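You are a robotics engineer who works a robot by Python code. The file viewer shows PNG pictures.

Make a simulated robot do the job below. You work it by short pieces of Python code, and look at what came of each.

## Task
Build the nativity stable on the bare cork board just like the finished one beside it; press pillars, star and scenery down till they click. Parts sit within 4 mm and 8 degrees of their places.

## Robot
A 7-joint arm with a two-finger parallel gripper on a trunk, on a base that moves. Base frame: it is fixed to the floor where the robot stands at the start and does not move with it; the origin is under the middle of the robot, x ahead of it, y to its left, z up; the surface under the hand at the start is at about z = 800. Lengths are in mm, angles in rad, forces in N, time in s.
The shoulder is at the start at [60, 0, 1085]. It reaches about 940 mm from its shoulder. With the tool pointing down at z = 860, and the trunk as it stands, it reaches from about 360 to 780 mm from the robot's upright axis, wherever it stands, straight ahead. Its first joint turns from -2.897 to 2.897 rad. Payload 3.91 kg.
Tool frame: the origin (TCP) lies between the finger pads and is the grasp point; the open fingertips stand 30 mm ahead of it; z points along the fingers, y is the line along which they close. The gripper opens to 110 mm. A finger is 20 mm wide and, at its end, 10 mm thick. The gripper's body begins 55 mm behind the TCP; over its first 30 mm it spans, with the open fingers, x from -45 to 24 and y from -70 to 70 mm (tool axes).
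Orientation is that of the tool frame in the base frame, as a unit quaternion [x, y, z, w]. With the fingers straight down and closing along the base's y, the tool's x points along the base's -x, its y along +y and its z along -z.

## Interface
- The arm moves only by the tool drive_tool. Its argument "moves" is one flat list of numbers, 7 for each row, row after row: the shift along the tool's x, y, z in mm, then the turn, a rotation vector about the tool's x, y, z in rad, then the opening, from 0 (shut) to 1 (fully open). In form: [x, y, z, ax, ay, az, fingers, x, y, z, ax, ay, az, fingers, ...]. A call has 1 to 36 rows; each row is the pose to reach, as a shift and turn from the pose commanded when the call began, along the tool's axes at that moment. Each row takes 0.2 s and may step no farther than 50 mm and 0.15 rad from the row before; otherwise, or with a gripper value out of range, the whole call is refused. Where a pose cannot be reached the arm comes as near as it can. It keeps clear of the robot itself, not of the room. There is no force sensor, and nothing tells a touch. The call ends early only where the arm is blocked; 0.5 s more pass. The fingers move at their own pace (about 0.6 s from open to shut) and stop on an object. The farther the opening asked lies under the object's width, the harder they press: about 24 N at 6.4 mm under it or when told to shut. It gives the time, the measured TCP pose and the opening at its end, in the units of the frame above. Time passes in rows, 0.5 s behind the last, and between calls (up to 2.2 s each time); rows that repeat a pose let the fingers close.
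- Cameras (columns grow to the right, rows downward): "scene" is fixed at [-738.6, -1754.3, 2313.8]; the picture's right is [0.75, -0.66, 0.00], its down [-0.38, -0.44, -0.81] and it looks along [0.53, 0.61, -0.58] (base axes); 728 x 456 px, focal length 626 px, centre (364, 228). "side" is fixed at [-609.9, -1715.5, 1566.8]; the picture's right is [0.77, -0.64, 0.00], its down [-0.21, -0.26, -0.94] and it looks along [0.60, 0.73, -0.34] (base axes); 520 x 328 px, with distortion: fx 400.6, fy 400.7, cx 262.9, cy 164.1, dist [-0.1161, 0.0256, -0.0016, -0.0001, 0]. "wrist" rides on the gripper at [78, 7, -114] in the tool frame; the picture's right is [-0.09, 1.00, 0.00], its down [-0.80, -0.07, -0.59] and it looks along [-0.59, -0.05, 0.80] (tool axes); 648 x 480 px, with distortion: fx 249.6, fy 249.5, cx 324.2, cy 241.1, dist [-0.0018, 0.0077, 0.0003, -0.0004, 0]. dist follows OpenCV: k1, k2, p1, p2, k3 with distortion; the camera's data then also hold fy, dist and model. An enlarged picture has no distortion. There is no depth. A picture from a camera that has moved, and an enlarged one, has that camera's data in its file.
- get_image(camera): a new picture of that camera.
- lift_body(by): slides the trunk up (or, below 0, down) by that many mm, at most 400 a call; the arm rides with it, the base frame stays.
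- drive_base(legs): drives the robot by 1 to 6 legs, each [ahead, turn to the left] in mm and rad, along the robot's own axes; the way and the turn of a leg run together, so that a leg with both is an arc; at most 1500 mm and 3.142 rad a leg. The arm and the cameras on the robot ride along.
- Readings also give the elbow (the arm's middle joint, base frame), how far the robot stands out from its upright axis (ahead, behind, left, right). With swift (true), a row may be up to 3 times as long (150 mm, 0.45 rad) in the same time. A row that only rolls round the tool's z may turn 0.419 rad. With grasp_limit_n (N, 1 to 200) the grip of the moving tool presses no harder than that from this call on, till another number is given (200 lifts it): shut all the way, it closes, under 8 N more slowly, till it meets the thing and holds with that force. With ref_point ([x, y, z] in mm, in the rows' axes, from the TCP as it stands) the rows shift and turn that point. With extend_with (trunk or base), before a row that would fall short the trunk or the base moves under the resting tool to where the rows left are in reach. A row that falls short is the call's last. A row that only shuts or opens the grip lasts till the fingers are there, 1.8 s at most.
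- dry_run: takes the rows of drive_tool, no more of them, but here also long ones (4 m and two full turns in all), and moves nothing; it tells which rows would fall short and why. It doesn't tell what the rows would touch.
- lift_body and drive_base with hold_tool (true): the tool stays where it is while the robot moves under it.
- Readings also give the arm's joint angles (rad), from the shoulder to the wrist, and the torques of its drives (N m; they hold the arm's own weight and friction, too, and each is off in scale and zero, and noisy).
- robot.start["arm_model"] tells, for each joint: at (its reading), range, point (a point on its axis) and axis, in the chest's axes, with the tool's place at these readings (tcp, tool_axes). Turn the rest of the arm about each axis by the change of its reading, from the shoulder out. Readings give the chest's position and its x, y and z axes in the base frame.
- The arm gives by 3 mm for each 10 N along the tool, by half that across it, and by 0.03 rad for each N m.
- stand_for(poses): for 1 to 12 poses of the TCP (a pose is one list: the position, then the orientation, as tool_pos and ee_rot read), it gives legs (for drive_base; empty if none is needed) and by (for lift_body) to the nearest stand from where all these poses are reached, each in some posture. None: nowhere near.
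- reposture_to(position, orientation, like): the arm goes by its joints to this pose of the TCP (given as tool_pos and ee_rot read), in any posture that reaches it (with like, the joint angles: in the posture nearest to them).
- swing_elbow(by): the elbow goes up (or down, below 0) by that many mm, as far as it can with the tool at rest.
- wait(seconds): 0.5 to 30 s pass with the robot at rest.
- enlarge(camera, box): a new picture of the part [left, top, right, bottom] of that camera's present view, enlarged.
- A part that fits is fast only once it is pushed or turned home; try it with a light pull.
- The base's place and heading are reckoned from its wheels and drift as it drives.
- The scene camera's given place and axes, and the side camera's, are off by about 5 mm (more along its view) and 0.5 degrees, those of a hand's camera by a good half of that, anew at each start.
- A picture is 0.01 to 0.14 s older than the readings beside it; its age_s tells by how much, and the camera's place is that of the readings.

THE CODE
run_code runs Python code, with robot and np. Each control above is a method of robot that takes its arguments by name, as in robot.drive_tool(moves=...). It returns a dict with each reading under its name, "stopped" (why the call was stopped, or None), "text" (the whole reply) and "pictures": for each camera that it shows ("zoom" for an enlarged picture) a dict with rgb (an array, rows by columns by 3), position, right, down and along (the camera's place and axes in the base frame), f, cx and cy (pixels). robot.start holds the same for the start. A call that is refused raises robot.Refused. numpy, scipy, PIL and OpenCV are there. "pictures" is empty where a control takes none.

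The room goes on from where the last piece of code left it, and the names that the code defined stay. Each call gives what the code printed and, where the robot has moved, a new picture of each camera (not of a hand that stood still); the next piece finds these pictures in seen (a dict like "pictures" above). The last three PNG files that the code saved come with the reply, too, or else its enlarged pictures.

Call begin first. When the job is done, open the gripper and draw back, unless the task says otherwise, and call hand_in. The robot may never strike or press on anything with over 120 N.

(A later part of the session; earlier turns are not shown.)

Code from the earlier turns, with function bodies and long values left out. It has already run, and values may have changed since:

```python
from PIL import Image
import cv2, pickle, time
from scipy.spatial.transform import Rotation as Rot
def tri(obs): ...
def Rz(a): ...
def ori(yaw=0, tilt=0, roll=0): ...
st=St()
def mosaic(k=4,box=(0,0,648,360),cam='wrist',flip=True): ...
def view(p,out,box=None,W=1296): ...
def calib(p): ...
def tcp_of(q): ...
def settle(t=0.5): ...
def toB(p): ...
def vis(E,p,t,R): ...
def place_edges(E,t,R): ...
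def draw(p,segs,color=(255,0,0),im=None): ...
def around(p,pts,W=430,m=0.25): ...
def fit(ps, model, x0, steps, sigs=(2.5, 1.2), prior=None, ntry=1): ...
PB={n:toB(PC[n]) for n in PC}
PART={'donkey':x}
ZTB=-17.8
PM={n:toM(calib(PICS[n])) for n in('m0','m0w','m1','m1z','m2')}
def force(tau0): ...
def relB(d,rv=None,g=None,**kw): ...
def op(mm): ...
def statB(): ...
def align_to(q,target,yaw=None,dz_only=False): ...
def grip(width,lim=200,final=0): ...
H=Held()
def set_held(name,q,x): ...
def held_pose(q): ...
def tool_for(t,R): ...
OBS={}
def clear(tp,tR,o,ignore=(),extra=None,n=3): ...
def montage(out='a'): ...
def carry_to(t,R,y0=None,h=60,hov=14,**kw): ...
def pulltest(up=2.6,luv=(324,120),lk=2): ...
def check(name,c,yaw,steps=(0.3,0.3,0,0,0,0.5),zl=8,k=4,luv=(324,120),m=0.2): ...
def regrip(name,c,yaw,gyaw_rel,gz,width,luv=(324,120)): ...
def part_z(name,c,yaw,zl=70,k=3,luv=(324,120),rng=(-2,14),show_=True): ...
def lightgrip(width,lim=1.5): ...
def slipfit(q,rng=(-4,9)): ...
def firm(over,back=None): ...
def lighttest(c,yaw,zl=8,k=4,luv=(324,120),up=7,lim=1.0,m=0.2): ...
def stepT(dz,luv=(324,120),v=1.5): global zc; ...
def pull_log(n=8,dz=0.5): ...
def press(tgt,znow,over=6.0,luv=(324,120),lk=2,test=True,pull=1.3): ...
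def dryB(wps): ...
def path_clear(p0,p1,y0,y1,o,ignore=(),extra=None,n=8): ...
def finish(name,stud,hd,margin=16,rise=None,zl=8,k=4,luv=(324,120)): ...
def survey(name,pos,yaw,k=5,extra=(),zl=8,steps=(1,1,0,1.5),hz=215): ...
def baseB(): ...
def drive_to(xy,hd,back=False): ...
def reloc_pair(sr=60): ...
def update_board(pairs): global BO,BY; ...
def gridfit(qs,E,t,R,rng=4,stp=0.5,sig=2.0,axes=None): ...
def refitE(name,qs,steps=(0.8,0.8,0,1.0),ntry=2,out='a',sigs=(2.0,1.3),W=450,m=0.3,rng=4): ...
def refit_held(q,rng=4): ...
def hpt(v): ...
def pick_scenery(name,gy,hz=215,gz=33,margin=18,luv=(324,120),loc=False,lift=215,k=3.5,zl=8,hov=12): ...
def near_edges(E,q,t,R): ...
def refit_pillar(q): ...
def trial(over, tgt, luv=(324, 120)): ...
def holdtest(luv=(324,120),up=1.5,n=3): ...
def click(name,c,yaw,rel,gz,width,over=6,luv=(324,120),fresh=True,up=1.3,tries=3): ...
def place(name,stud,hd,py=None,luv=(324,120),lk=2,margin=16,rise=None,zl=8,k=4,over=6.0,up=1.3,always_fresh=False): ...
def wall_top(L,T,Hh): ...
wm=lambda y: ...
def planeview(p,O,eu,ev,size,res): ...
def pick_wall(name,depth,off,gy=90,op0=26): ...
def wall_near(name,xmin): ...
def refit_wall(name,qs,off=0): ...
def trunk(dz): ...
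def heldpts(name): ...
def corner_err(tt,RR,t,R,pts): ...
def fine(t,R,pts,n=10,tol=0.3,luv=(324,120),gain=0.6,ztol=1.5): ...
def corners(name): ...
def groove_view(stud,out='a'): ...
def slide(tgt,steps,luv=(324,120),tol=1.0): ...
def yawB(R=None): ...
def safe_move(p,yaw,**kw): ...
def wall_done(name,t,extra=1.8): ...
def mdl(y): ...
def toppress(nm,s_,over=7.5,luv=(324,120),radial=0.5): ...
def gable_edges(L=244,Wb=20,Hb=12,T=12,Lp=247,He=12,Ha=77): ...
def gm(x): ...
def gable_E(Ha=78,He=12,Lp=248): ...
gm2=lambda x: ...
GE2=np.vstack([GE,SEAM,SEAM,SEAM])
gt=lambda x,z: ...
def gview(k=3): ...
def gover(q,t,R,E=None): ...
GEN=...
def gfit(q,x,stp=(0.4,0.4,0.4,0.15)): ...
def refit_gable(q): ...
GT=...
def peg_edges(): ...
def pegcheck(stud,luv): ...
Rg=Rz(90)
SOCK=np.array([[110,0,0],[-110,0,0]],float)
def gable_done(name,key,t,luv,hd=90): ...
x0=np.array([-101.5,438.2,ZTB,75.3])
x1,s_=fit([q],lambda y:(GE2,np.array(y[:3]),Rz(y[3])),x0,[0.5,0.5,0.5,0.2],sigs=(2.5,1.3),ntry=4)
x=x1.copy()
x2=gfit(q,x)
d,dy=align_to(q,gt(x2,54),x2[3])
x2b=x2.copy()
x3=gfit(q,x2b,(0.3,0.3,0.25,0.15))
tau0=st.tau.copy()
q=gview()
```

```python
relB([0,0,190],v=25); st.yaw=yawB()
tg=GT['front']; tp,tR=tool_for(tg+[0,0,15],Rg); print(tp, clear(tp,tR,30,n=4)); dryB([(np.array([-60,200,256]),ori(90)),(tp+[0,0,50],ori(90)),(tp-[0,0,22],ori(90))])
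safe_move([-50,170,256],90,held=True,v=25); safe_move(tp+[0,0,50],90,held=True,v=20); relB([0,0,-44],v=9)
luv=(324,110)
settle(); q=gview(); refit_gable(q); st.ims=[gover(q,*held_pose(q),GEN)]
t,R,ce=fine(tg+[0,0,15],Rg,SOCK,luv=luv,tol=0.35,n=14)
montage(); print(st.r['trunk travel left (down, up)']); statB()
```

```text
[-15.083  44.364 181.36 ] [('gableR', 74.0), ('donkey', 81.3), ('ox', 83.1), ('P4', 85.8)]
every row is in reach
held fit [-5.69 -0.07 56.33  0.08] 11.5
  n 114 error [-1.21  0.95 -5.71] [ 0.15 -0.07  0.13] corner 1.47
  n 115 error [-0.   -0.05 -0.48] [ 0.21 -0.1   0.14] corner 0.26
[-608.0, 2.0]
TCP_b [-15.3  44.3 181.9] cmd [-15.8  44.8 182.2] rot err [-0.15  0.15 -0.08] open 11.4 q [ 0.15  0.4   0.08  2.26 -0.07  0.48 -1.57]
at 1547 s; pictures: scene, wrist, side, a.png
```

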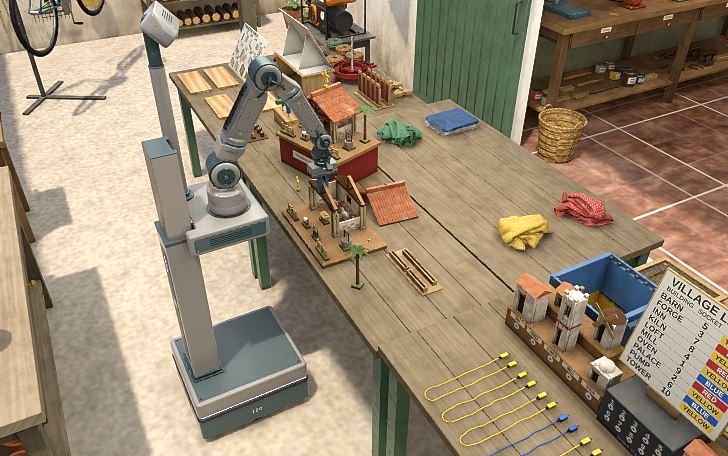

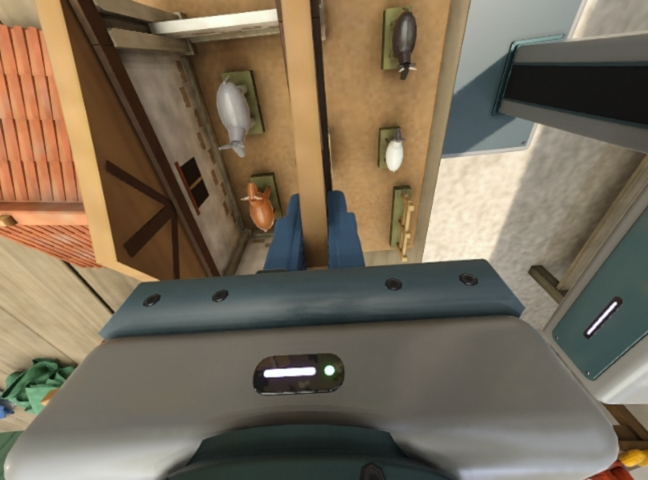

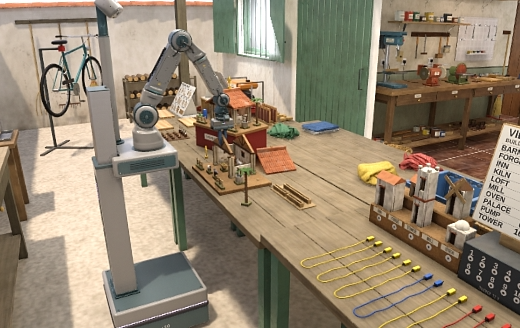

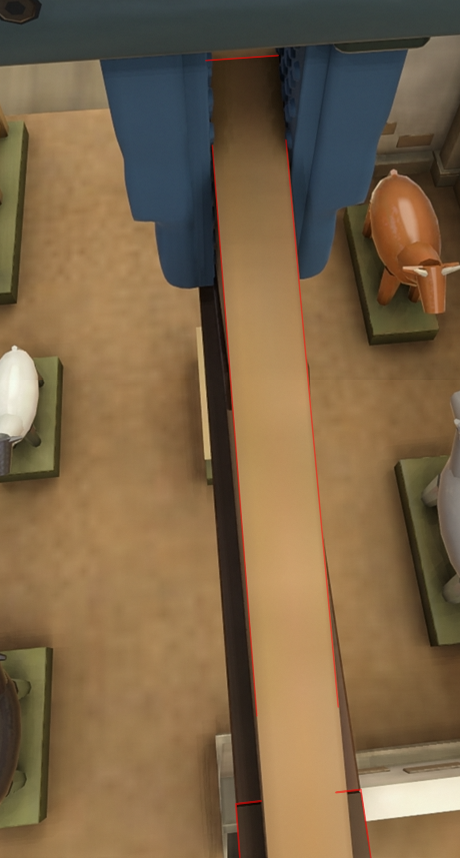

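```python
settle(); ok,t=slide(tg,[-5,-3,-3,-3,-3],luv=luv); print(ok,t)
assert ok
q=gview(); refit_gable(q)
gable_done('gableL','front',t,luv)
```

```text
part [-14.98  49.77 120.46] rpy [ 0.14  0.24 89.88] open 11.4 n 119
    lag -0.06 F [ 0.1  0.3 -0.4]
 part [-14.93  49.81 117.2 ] rpy [ 0.14  0.22 89.89] open 11.4 n 113
    lag -0.27 F [-0.   0.3  0.5]
 part [-14.75  49.89 114.28] rpy [ 0.17  0.23 89.89] open 11.4 n 108
    lag 0.09 F [-0.1  0.3  0.5]
 part [-14.74  49.99 111.5 ] rpy [ 0.12  0.24 89.88] open 11.4 n 107
    lag 0.21 F [-0.1 -0.   0.3]
True [-14.743  49.991 111.498]
held fit [-5.7  -0.06 56.34  0.03] 11.3
 part [-15.03  49.91 109.46] rpy [ 0.1   0.21 89.86] open 11.5 n 108
F [-0.2 -1.2  2.3]
 part [-14.92  49.96 109.31] rpy [ 0.05  0.19 89.84] open 11.5 n 108
F [1.2 0.  9.7]
 part [-15.02  50.09 109.3 ] rpy [ 0.08  0.23 89.91] open 11.5 n 109
F [ 0.  -0.7  2.8]
released: opening 29.8
placed [-15.49  50.12 110.18  90.1 ] 27.135636852511496
at 1561 s; pictures: scene, wrist, side, a.png
```

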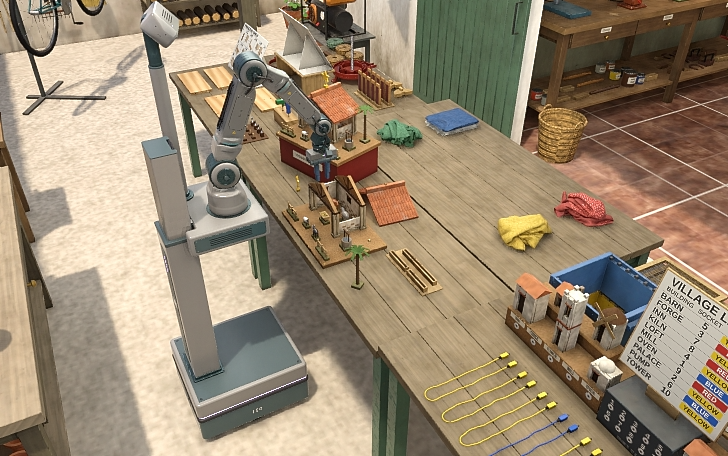

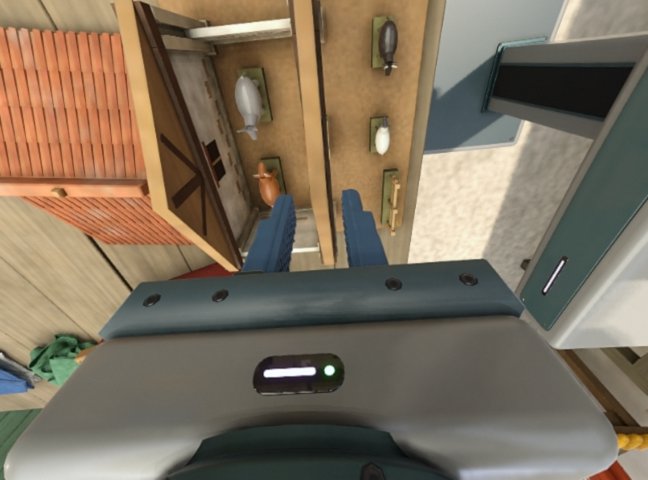

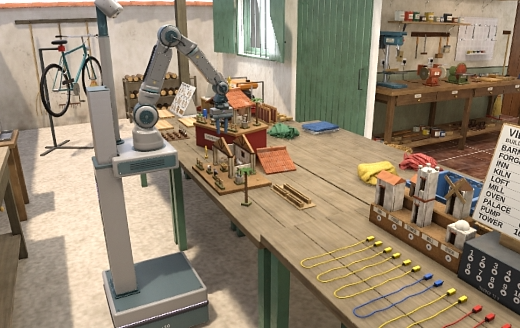

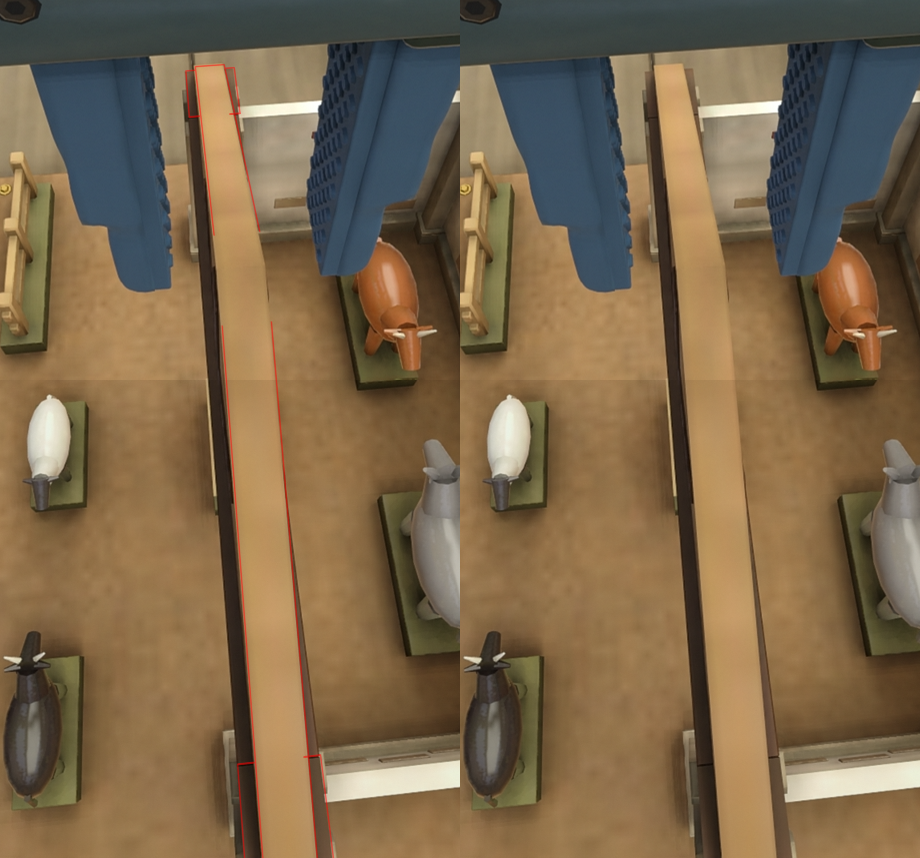

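```python
safe_move([0,50,300],90,g=op(60)); safe_move([200,60,300],45); safe_move([290,70,230],-5.5); settle(); statB()
PB['r0']=toB(calib(mosaic(3,(0,0,648,320)))); view(PB['r0'],'a',W=1600)
pv=planeview(PM['m0'],[-25,20,155],[0,-1,0],[0,0,-1],(240,110),0.15)
Image.fromarray(np.clip(255*(pv/255.)**0.5*1.2,0,255).astype(np.uint8)).save('b.png')
q=around(PM['m1z'],np.array([[-45,-93,100],[-45,193,200]]),1000,0.0)
Image.fromarray(np.clip(255*(q['rgb']/255.)**0.5*1.2,0,255).astype(np.uint8)).save('c.png')
```

```text
TCP_b [290.3  69.8 230.2] cmd [290.  70. 230.] rot err [-0.19  0.26  0.13] open 59.9 q [-0.08  1.01 -0.22  0.92  0.19  1.23  0.01]
at 1566 s; pictures: scene, wrist, side, a.png, b.png, c.png
```

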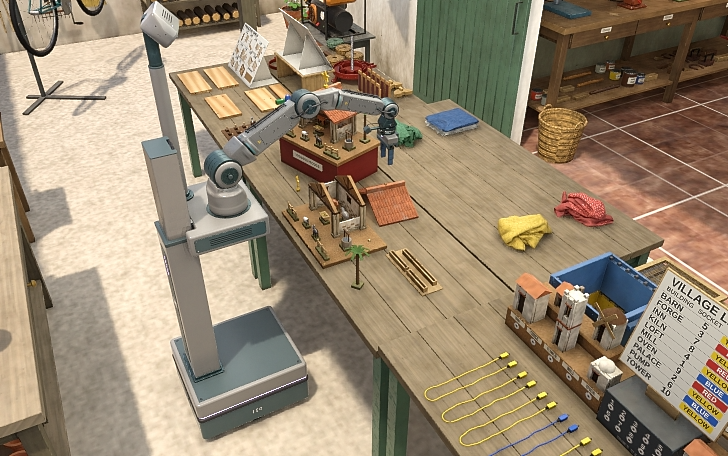

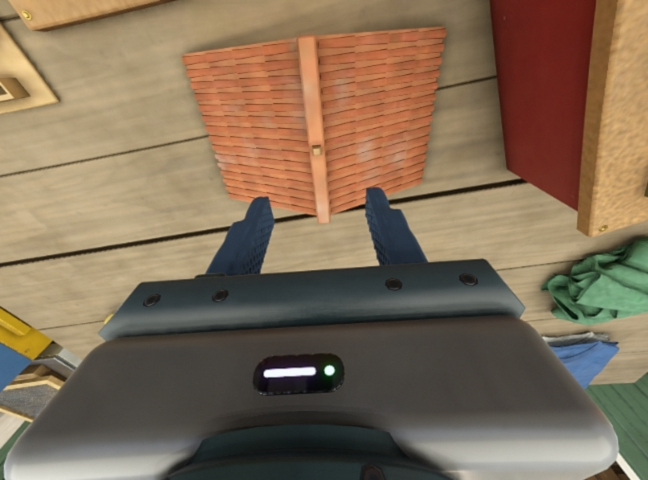

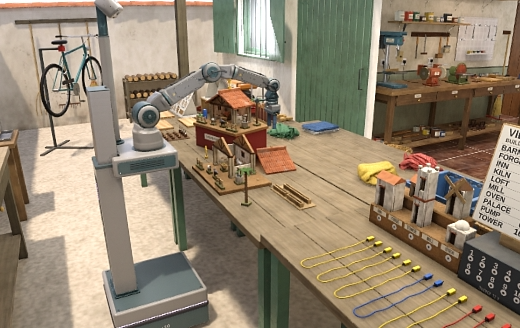

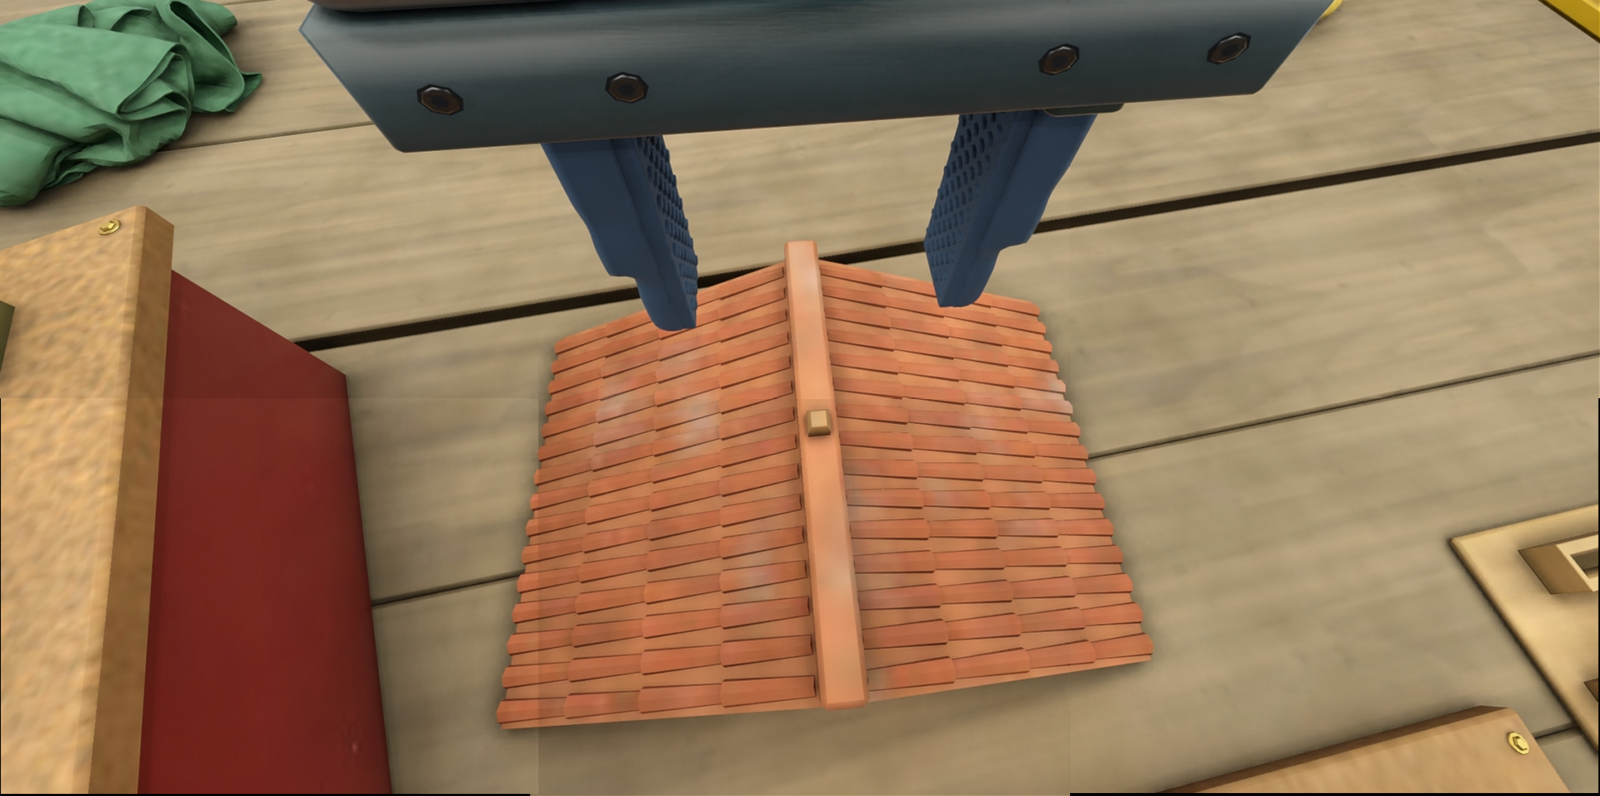

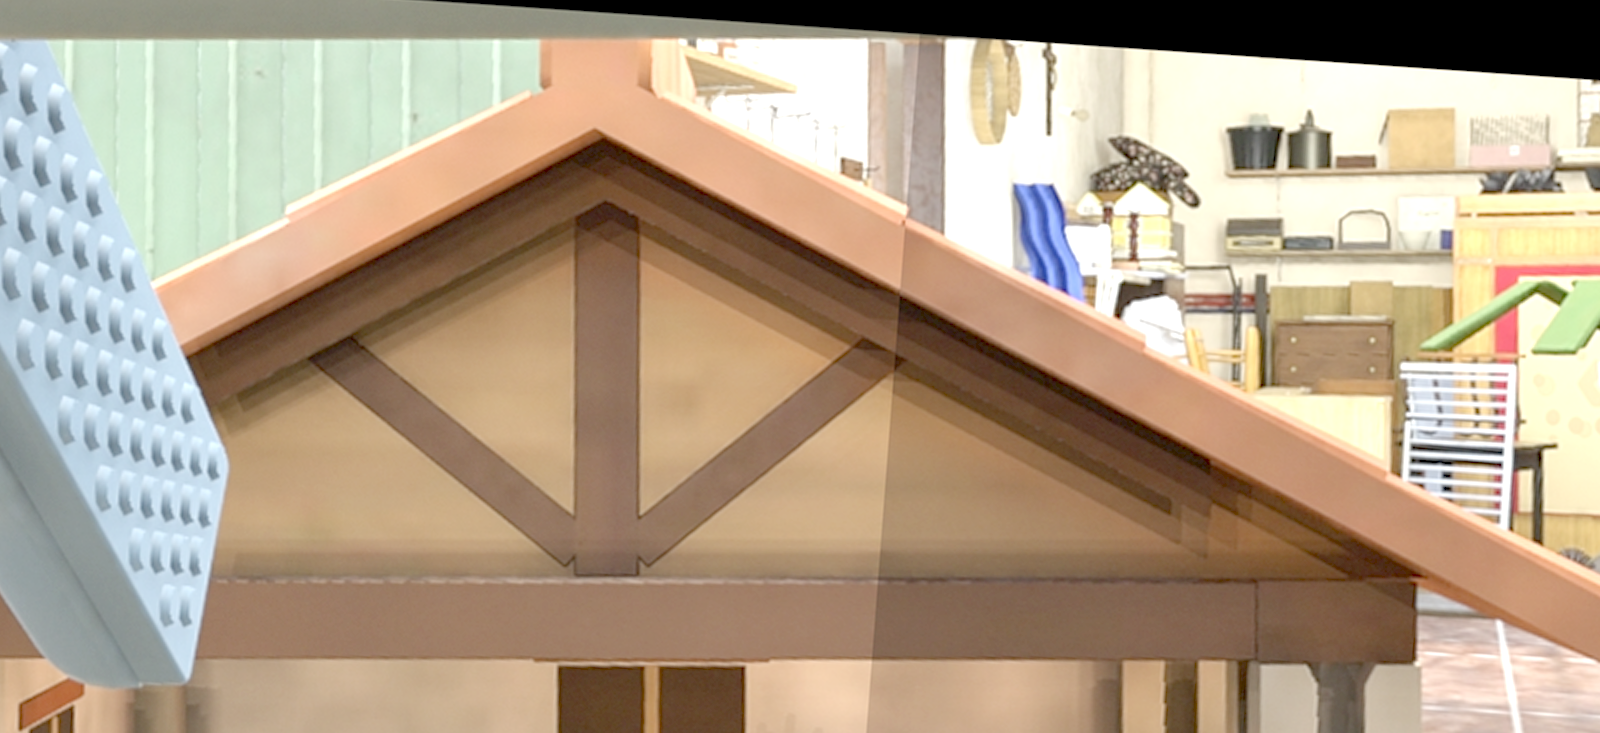

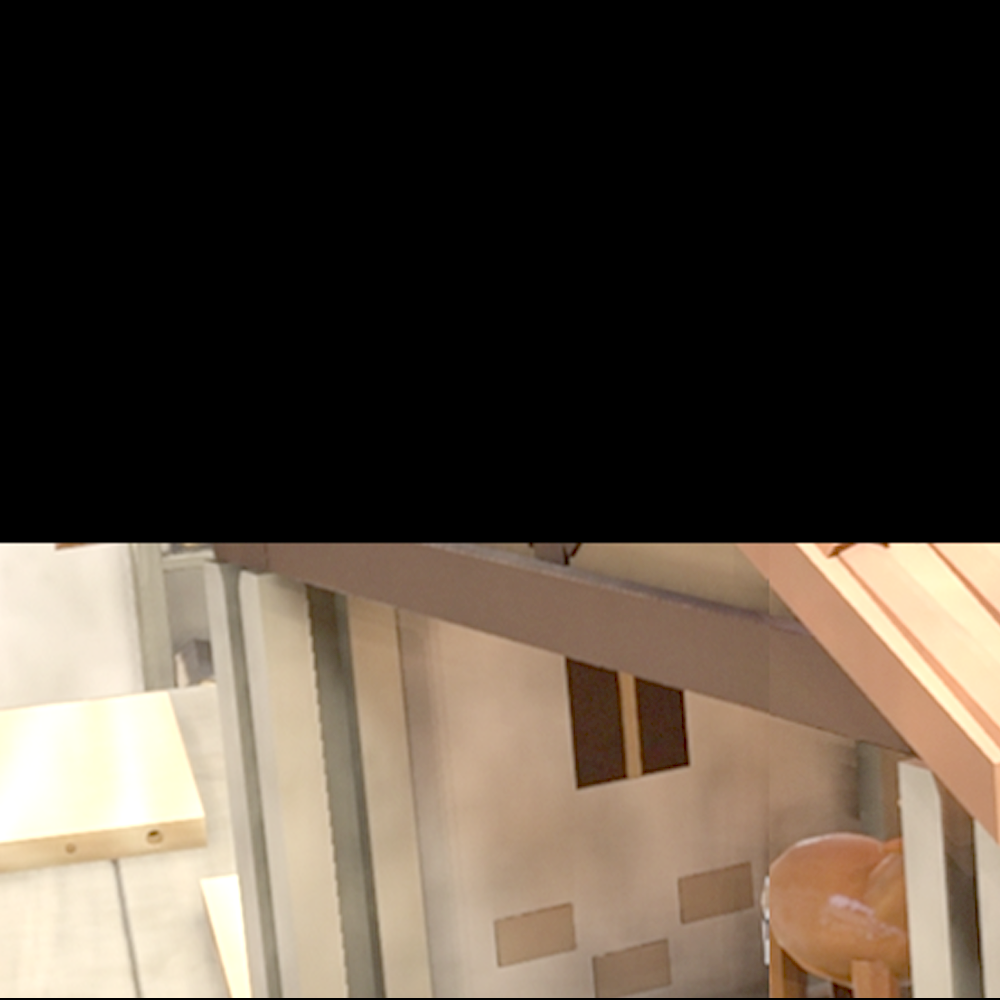

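```python
print(dryB([(np.array([285,30,170]),ori(40)),(np.array([285,20,170]),ori(84.5))]))
safe_move([285,15,175],84.5,g=1.0); settle()
PB['r1']=toB(calib(mosaic(3,(108,0,540,320)))); view(PB['r1'],'a',W=1296)
safe_move([275,69,165],-5.5,g=op(50)); settle()
PB['r2']=toB(calib(mosaic(3,(108,0,540,320)))); view(PB['r2'],'b',W=1296); print(PB['r1']['rgb'].shape,PB['r2']['rgb'].shape,PB['r0']['rgb'].shape)
```

```text
every row is in reach
True
(959, 1296, 3) (959, 1296, 3) (960, 1929, 3)
at 1573 s; pictures: scene, wrist, side, a.png, b.png
```

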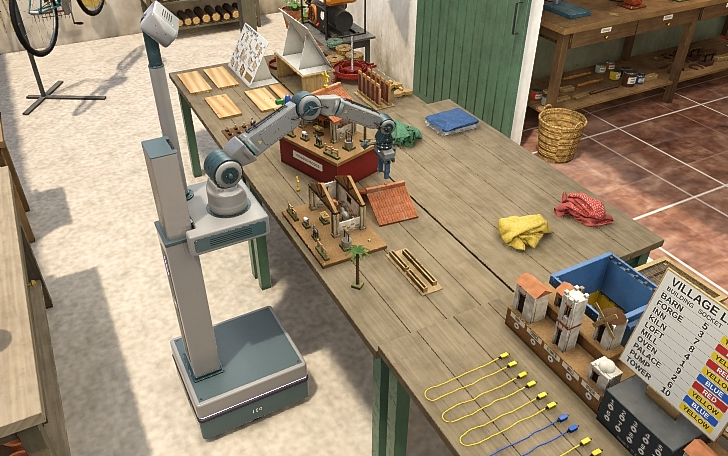

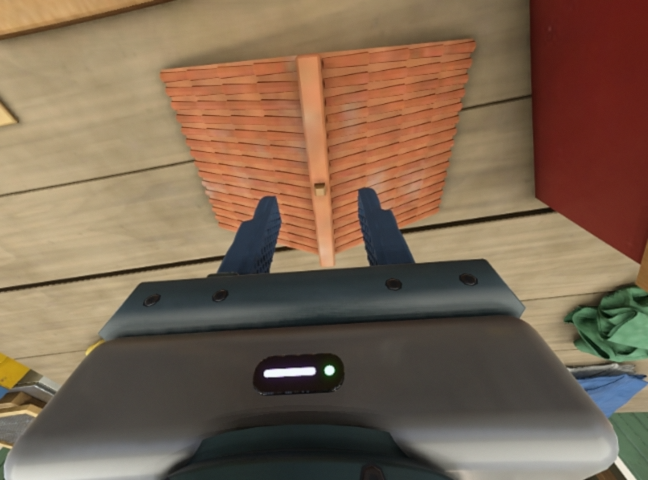

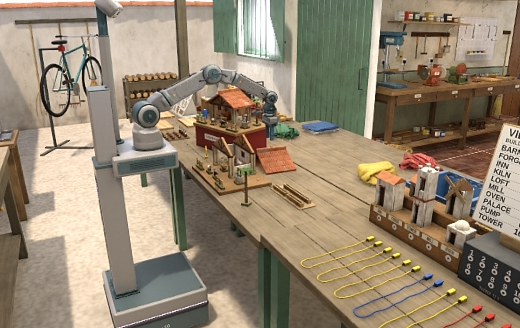

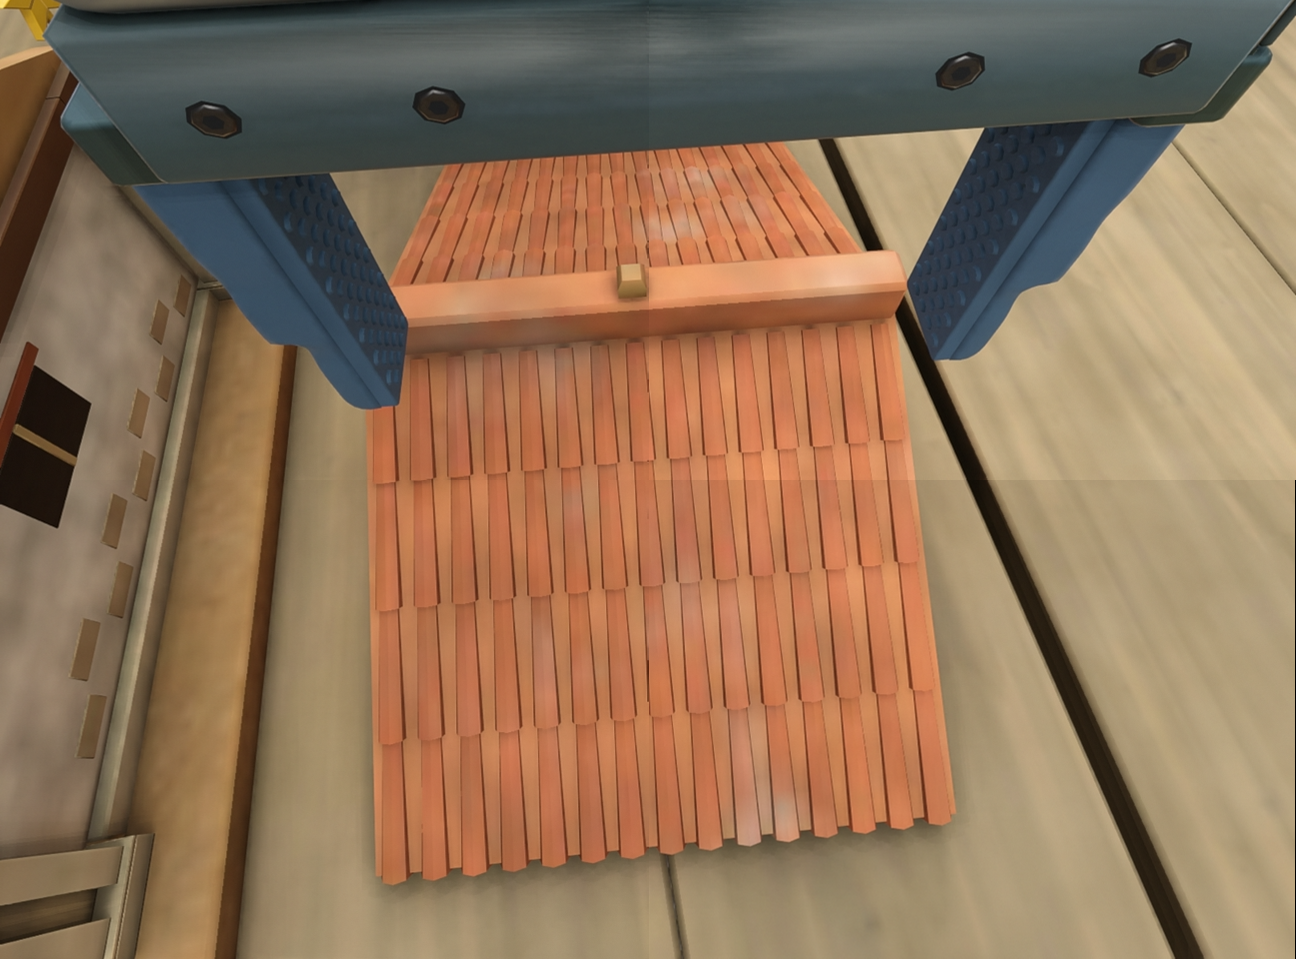

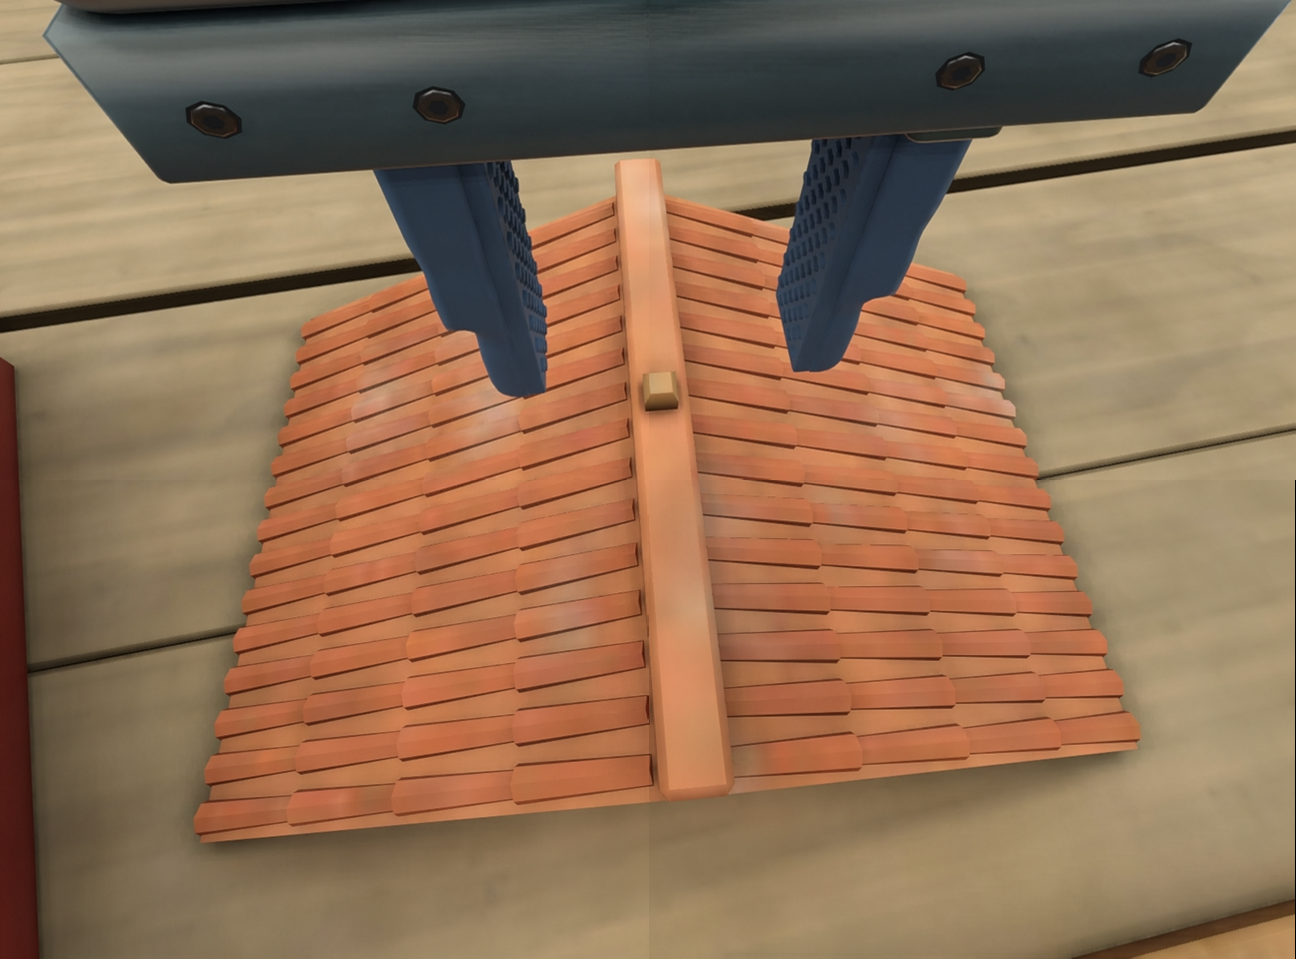

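```python
r0,r1,r2=PB['r0'],PB['r1'],PB['r2']; f0=1929/1600
S_,e=tri([(r1,630,272),(r2,660,381),(r0,818*f0,419*f0)]); print('stud top',S_,e)
print('ridge far L',tri([(r1,894,254),(r2,619,161)])); print('ridge far R',tri([(r1,902,280),(r2,657,160)]))
print('eave near R',tri([(r1,376,878),(r2,1137,749)])); print('eave far R',tri([(r1,956,814),(r2,961,275)]))
print('eave near L',tri([(r0,501*f0,729*f0),(r2,201,842)]))
hd=-5.5; ex=Rz(hd)@[1,0,0]; ey=Rz(hd)@[0,1,0]
ims=[]
for p in(r1,r2):
    pv=planeview(p,[S_[0],S_[1],S_[2]-8],ex,-ey,(200,50),0.125)
    for v in range(-20,21,4): cv2.line(pv,(0,200+v*8),(14,200+v*8),(0,0,255),1)
    for u in range(-90,91,10): cv2.line(pv,(800+u*8,0),(800+u*8,20),(0,0,255),1)
    ims.append(pv)
pv=planeview(r1,np.array([S_[0],S_[1],S_[2]-8])-ey*8,ex,[0,0,-1],(200,60),0.125)
for v in range(-28,29,4): cv2.line(pv,(0,240+v*8),(1600 if v in(0,) else 14,240+v*8),(0,0,255),1)
ims.append(pv)
Image.fromarray(np.vstack(ims)).save('a.png')
```

```text
stud top [286.663  67.077  90.972] [[-0.9, 0.6], [-0.2, -0.1], [-0.3, -0.9]]
ridge far L (array([376.786,  64.491,  80.757]), [[-0.4, 0.4], [-0.3, -0.5]])
ridge far R (array([373.198,  51.939,  83.715]), [[-2.1, 2.1], [-1.3, -2.4]])
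eave near R (array([181.339, -70.474, -13.83 ]), [[-0.9, 0.7], [-0.8, -0.8]])
eave far R (array([361.494, -88.489,  -9.726]), [[-3.1, 2.9], [-1.9, -2.3]])
eave near L (array([210.476, 221.781, -13.093]), [[-0.4, 0.9], [0.6, -1.0]])
at 1573 s; pictures: a.png
```

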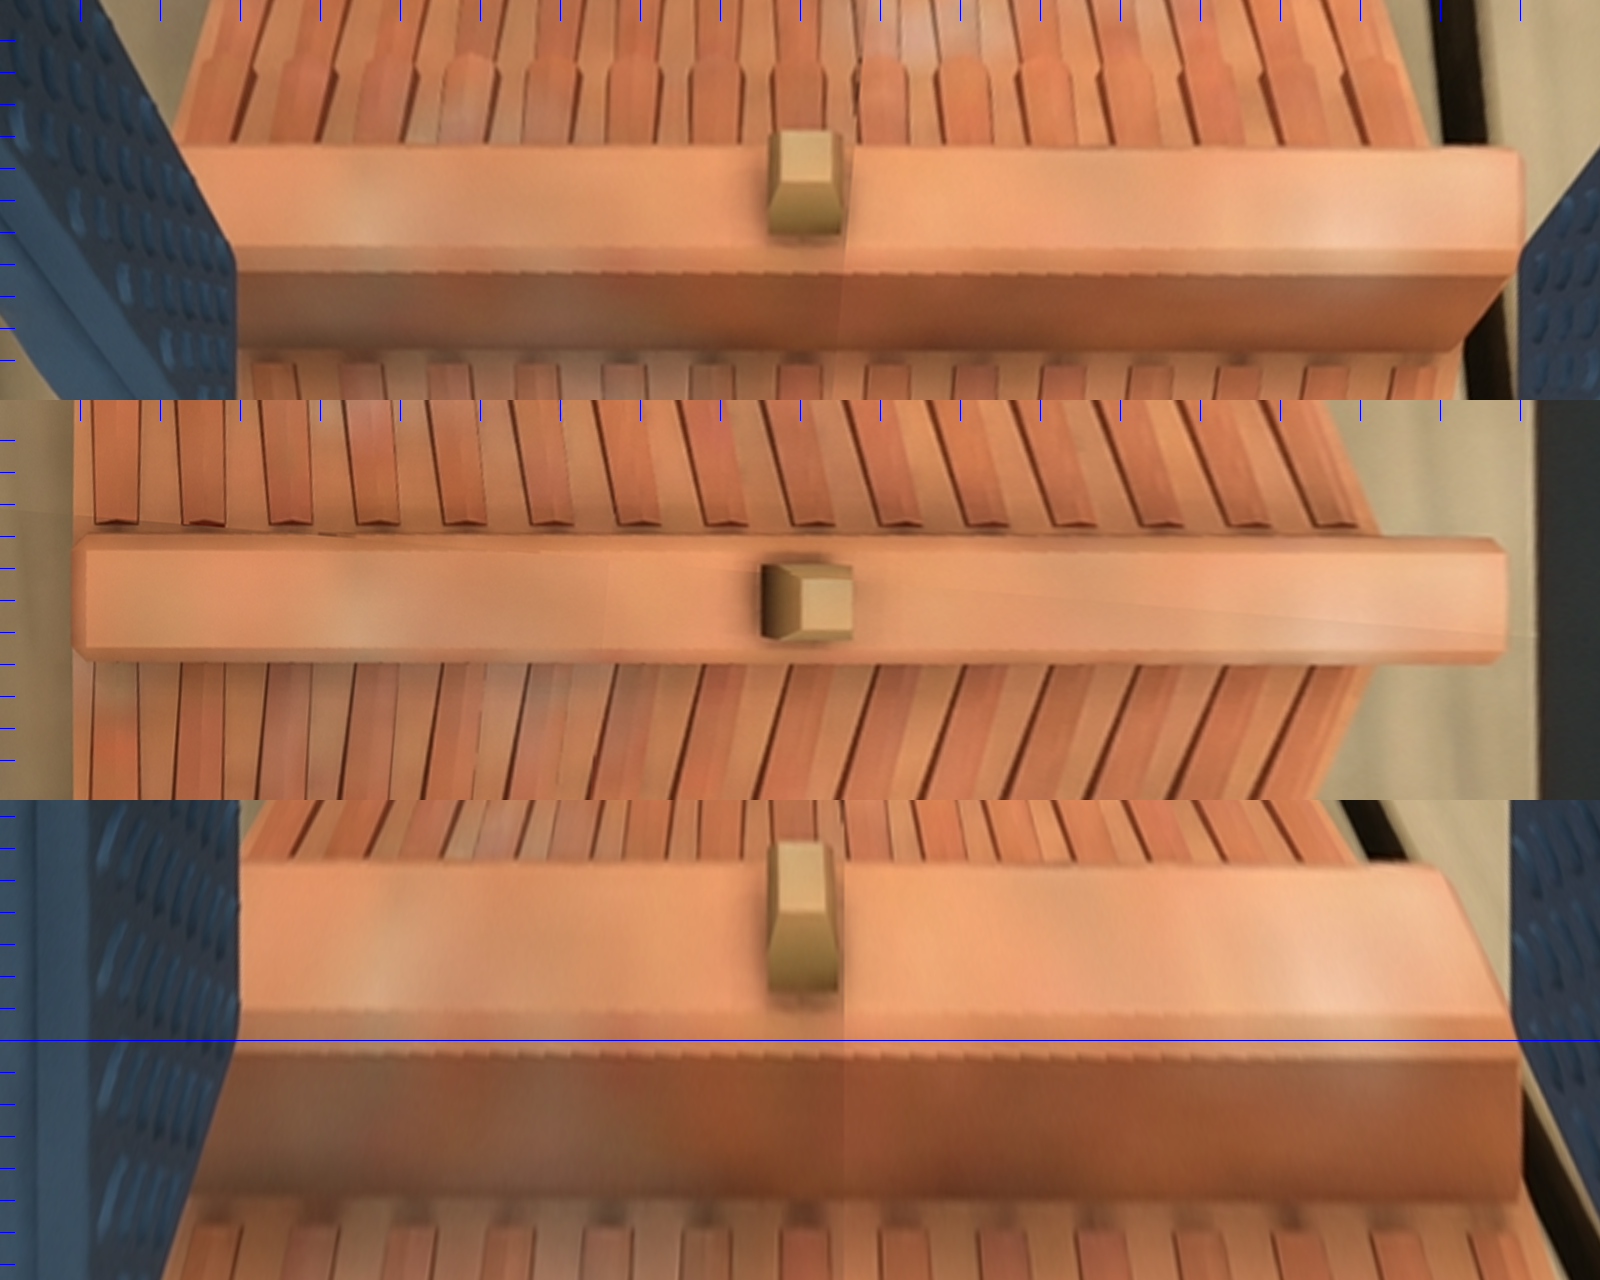

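```python
def roof_E():
    E=[]; k=np.tan(np.radians(28)); up=[0,0,1]
    for b in(1,-1):
        for x0,x1 in((-88,-50),(-50,-15),(15,50),(50,88)): E.append([[x0,b*8,-2],[x1,b*8,-2],up,[0,b,0]])
        for s in(1,-1):
            for y0,y1 in((10,55),(55,100),(100,146)): E.append([[s*90,b*y0,-20-(y0-8)*k],[s*90,b*y1,-20-(y1-8)*k],up,[s,0,0]])
        for r in range(2):
            E.append([[-3.15,b*3.15,8],[3.15,b*3.15,8],up,up]); E.append([[b*3.15,-3.15,8],[b*3.15,3.15,8],up,up])
            E.append([[-4.7,b*4.7,0],[4.7,b*4.7,0],[0,b,0],[0,b,0]]); E.append([[b*4.7,-4.7,0],[b*4.7,4.7,0],[b,0,0],[b,0,0]])
        E.append([[b*90,-6,-2],[b*90,6,-2],[b,0,0.7],[b,0,0]]); E.append([[b*88,-6,0],[b*88,6,0],up,up])
    return np.array(E,float)
RE=roof_E(); rm=lambda y:(RE,np.array(y[:3]),Rz(y[3]))
ims=[]
for p in(r1,r2):
    x,s_=fit([p],rm,[286.7,67,83,-5.6],[0.5,0.5,0.5,0.2],sigs=(2.5,1.3),ntry=3); print(x.round(2),round(s_,1))
    sg=place_edges(RE,x[:3],Rz(x[3])); ims.append(draw(p,sg[vis(RE,p,x[:3],Rz(x[3]))],(0,0,255))[100:900,170:1150])
Image.fromarray(np.hstack(ims)).save('a.png'); PART['roof']=x.copy()
print(dryB([(x[:3]+[0,0,60],ori(x[3])),(x[:3]+[0,0,12],ori(x[3])),(x[:3]+[0,0,250],ori(x[3])),(np.array([45,50,340]),ori(0)),(np.array([45,50,220]),ori(0))]))
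print(clear(x[:3]+[0,0,13.5],ori(x[3]),34,('roof',)))
```

```text
[287.12  66.03  84.65  -5.71] 27.0
[285.41  67.25  84.34  -5.64] 27.8
every row is in reach
True
[('gableR', 71.1), ('table', 85.6), ('P1', 113.2)]
at 1573 s; pictures: scene, wrist, side, a.png
```

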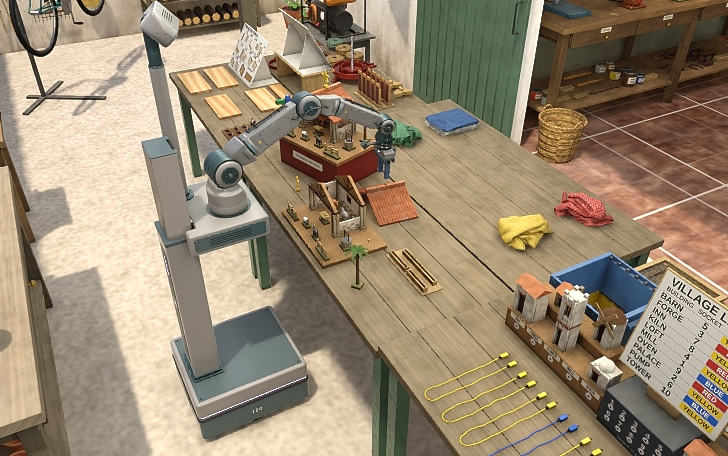

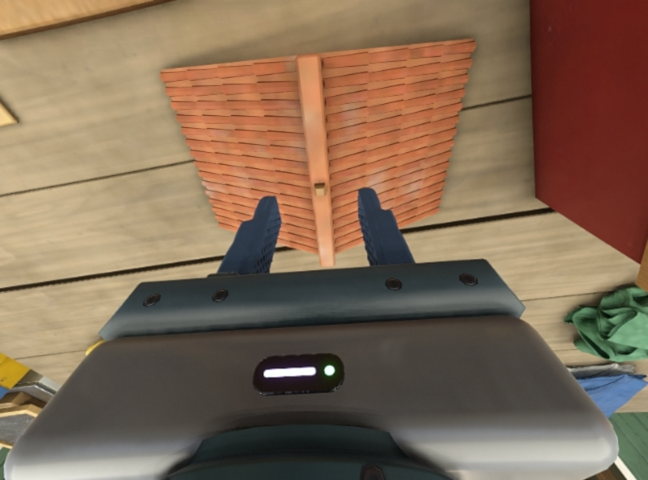

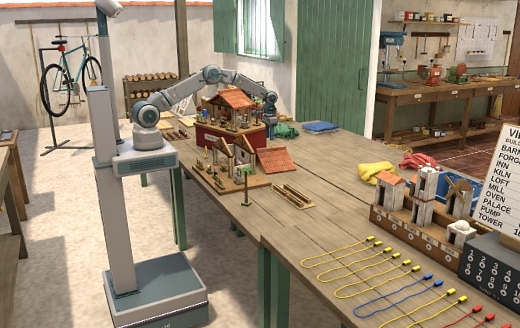

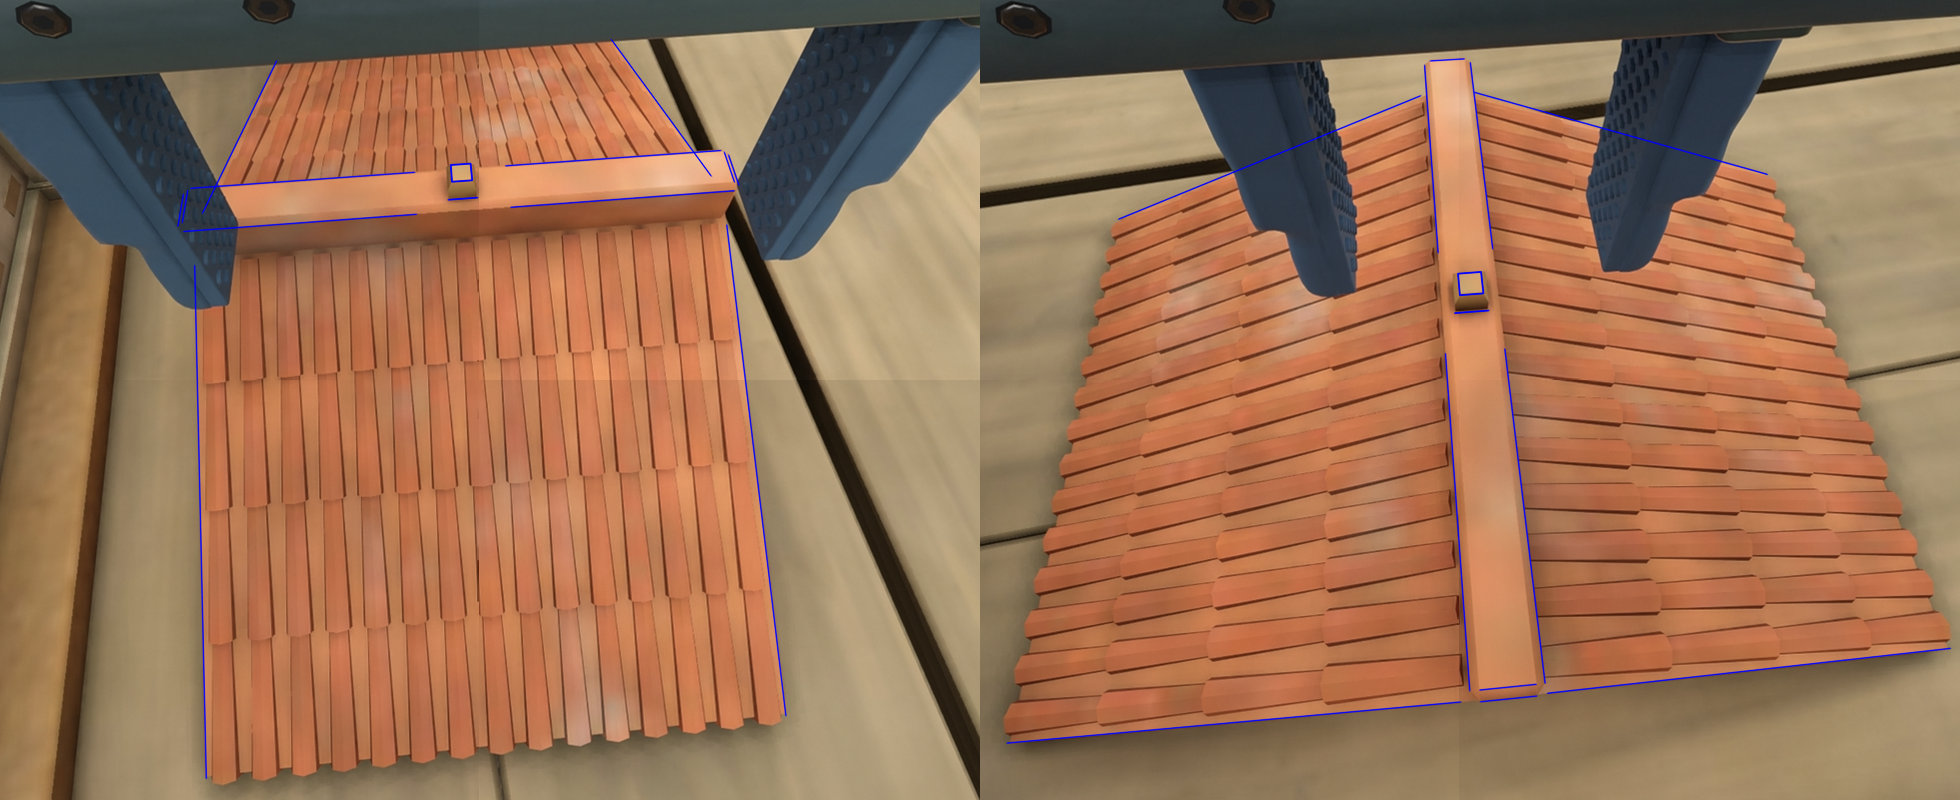

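```python
RE[np.abs(RE[:,0,1])>9,:2,2]-=1.2
REN=RE[~((RE[:,0,0]>14)&(RE[:,1,0]>14))]
def rview(): return toB(calib(mosaic(2,(0,0,648,239.9))))
def rview3(): return toB(calib(mosaic(3,(108,0,540,320))))
def rover(q,t,R,E=None,col=(0,0,255)):
    E=REN if E is None else E; sg=place_edges(E,t,R); return cv2.addWeighted(draw(q,sg[vis(E,q,t,R)],col),0.6,q['rgb'],0.4,0)[100:]
x=np.array([285.8,67.1,84.0,-5.65])
safe_move(x[:3]+[0,0,50],x[3],g=op(32),ignore=('roof',),v=12); settle(); q=rview3()
x1,s_=fit([q],lambda y:(REN,np.array(y[:3]),Rz(y[3])),x,[0.5,0.5,0.5,0.2],sigs=(2.5,1.3),ntry=3); print(x1.round(2),s_)
d,dy=align_to(q,x1[:3]+[0,0,14],x1[3]); print(d,dy); assert np.hypot(*d[:2])<4
relB([d[0],d[1],0],[0,0,dy],v=5); relB([0,0,d[2]+2],v=6); settle(); q=rview3()
x2,s_=fit([q],lambda y:(REN,np.array(y[:3]),Rz(y[3])),x1,[0.4,0.4,0.4,0.2],sigs=(2.5,1.3),ntry=3); print(x2.round(2),s_)
d,dy=align_to(q,x2[:3]+[0,0,14],x2[3]); print(d,dy,np.degrees(Rot.from_matrix(tcp_of(q)[1]@ori(x2[3]).T).as_rotvec()))
Image.fromarray(rover(q,x2[:3],Rz(x2[3]))).save('a.png')
```

```text
[286.25  66.55  85.43  -5.78] 17.795438824394733
[ -0.156   1.459 -35.389] 0.027042868015428212
[285.82  67.28  84.62  -5.66] 18.6408075446718
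[-0.73  -1.103 -2.252] 0.05036368283356296 [-0.165  0.062 -0.05 ]
at 1577 s; pictures: scene, wrist, side, a.png
```

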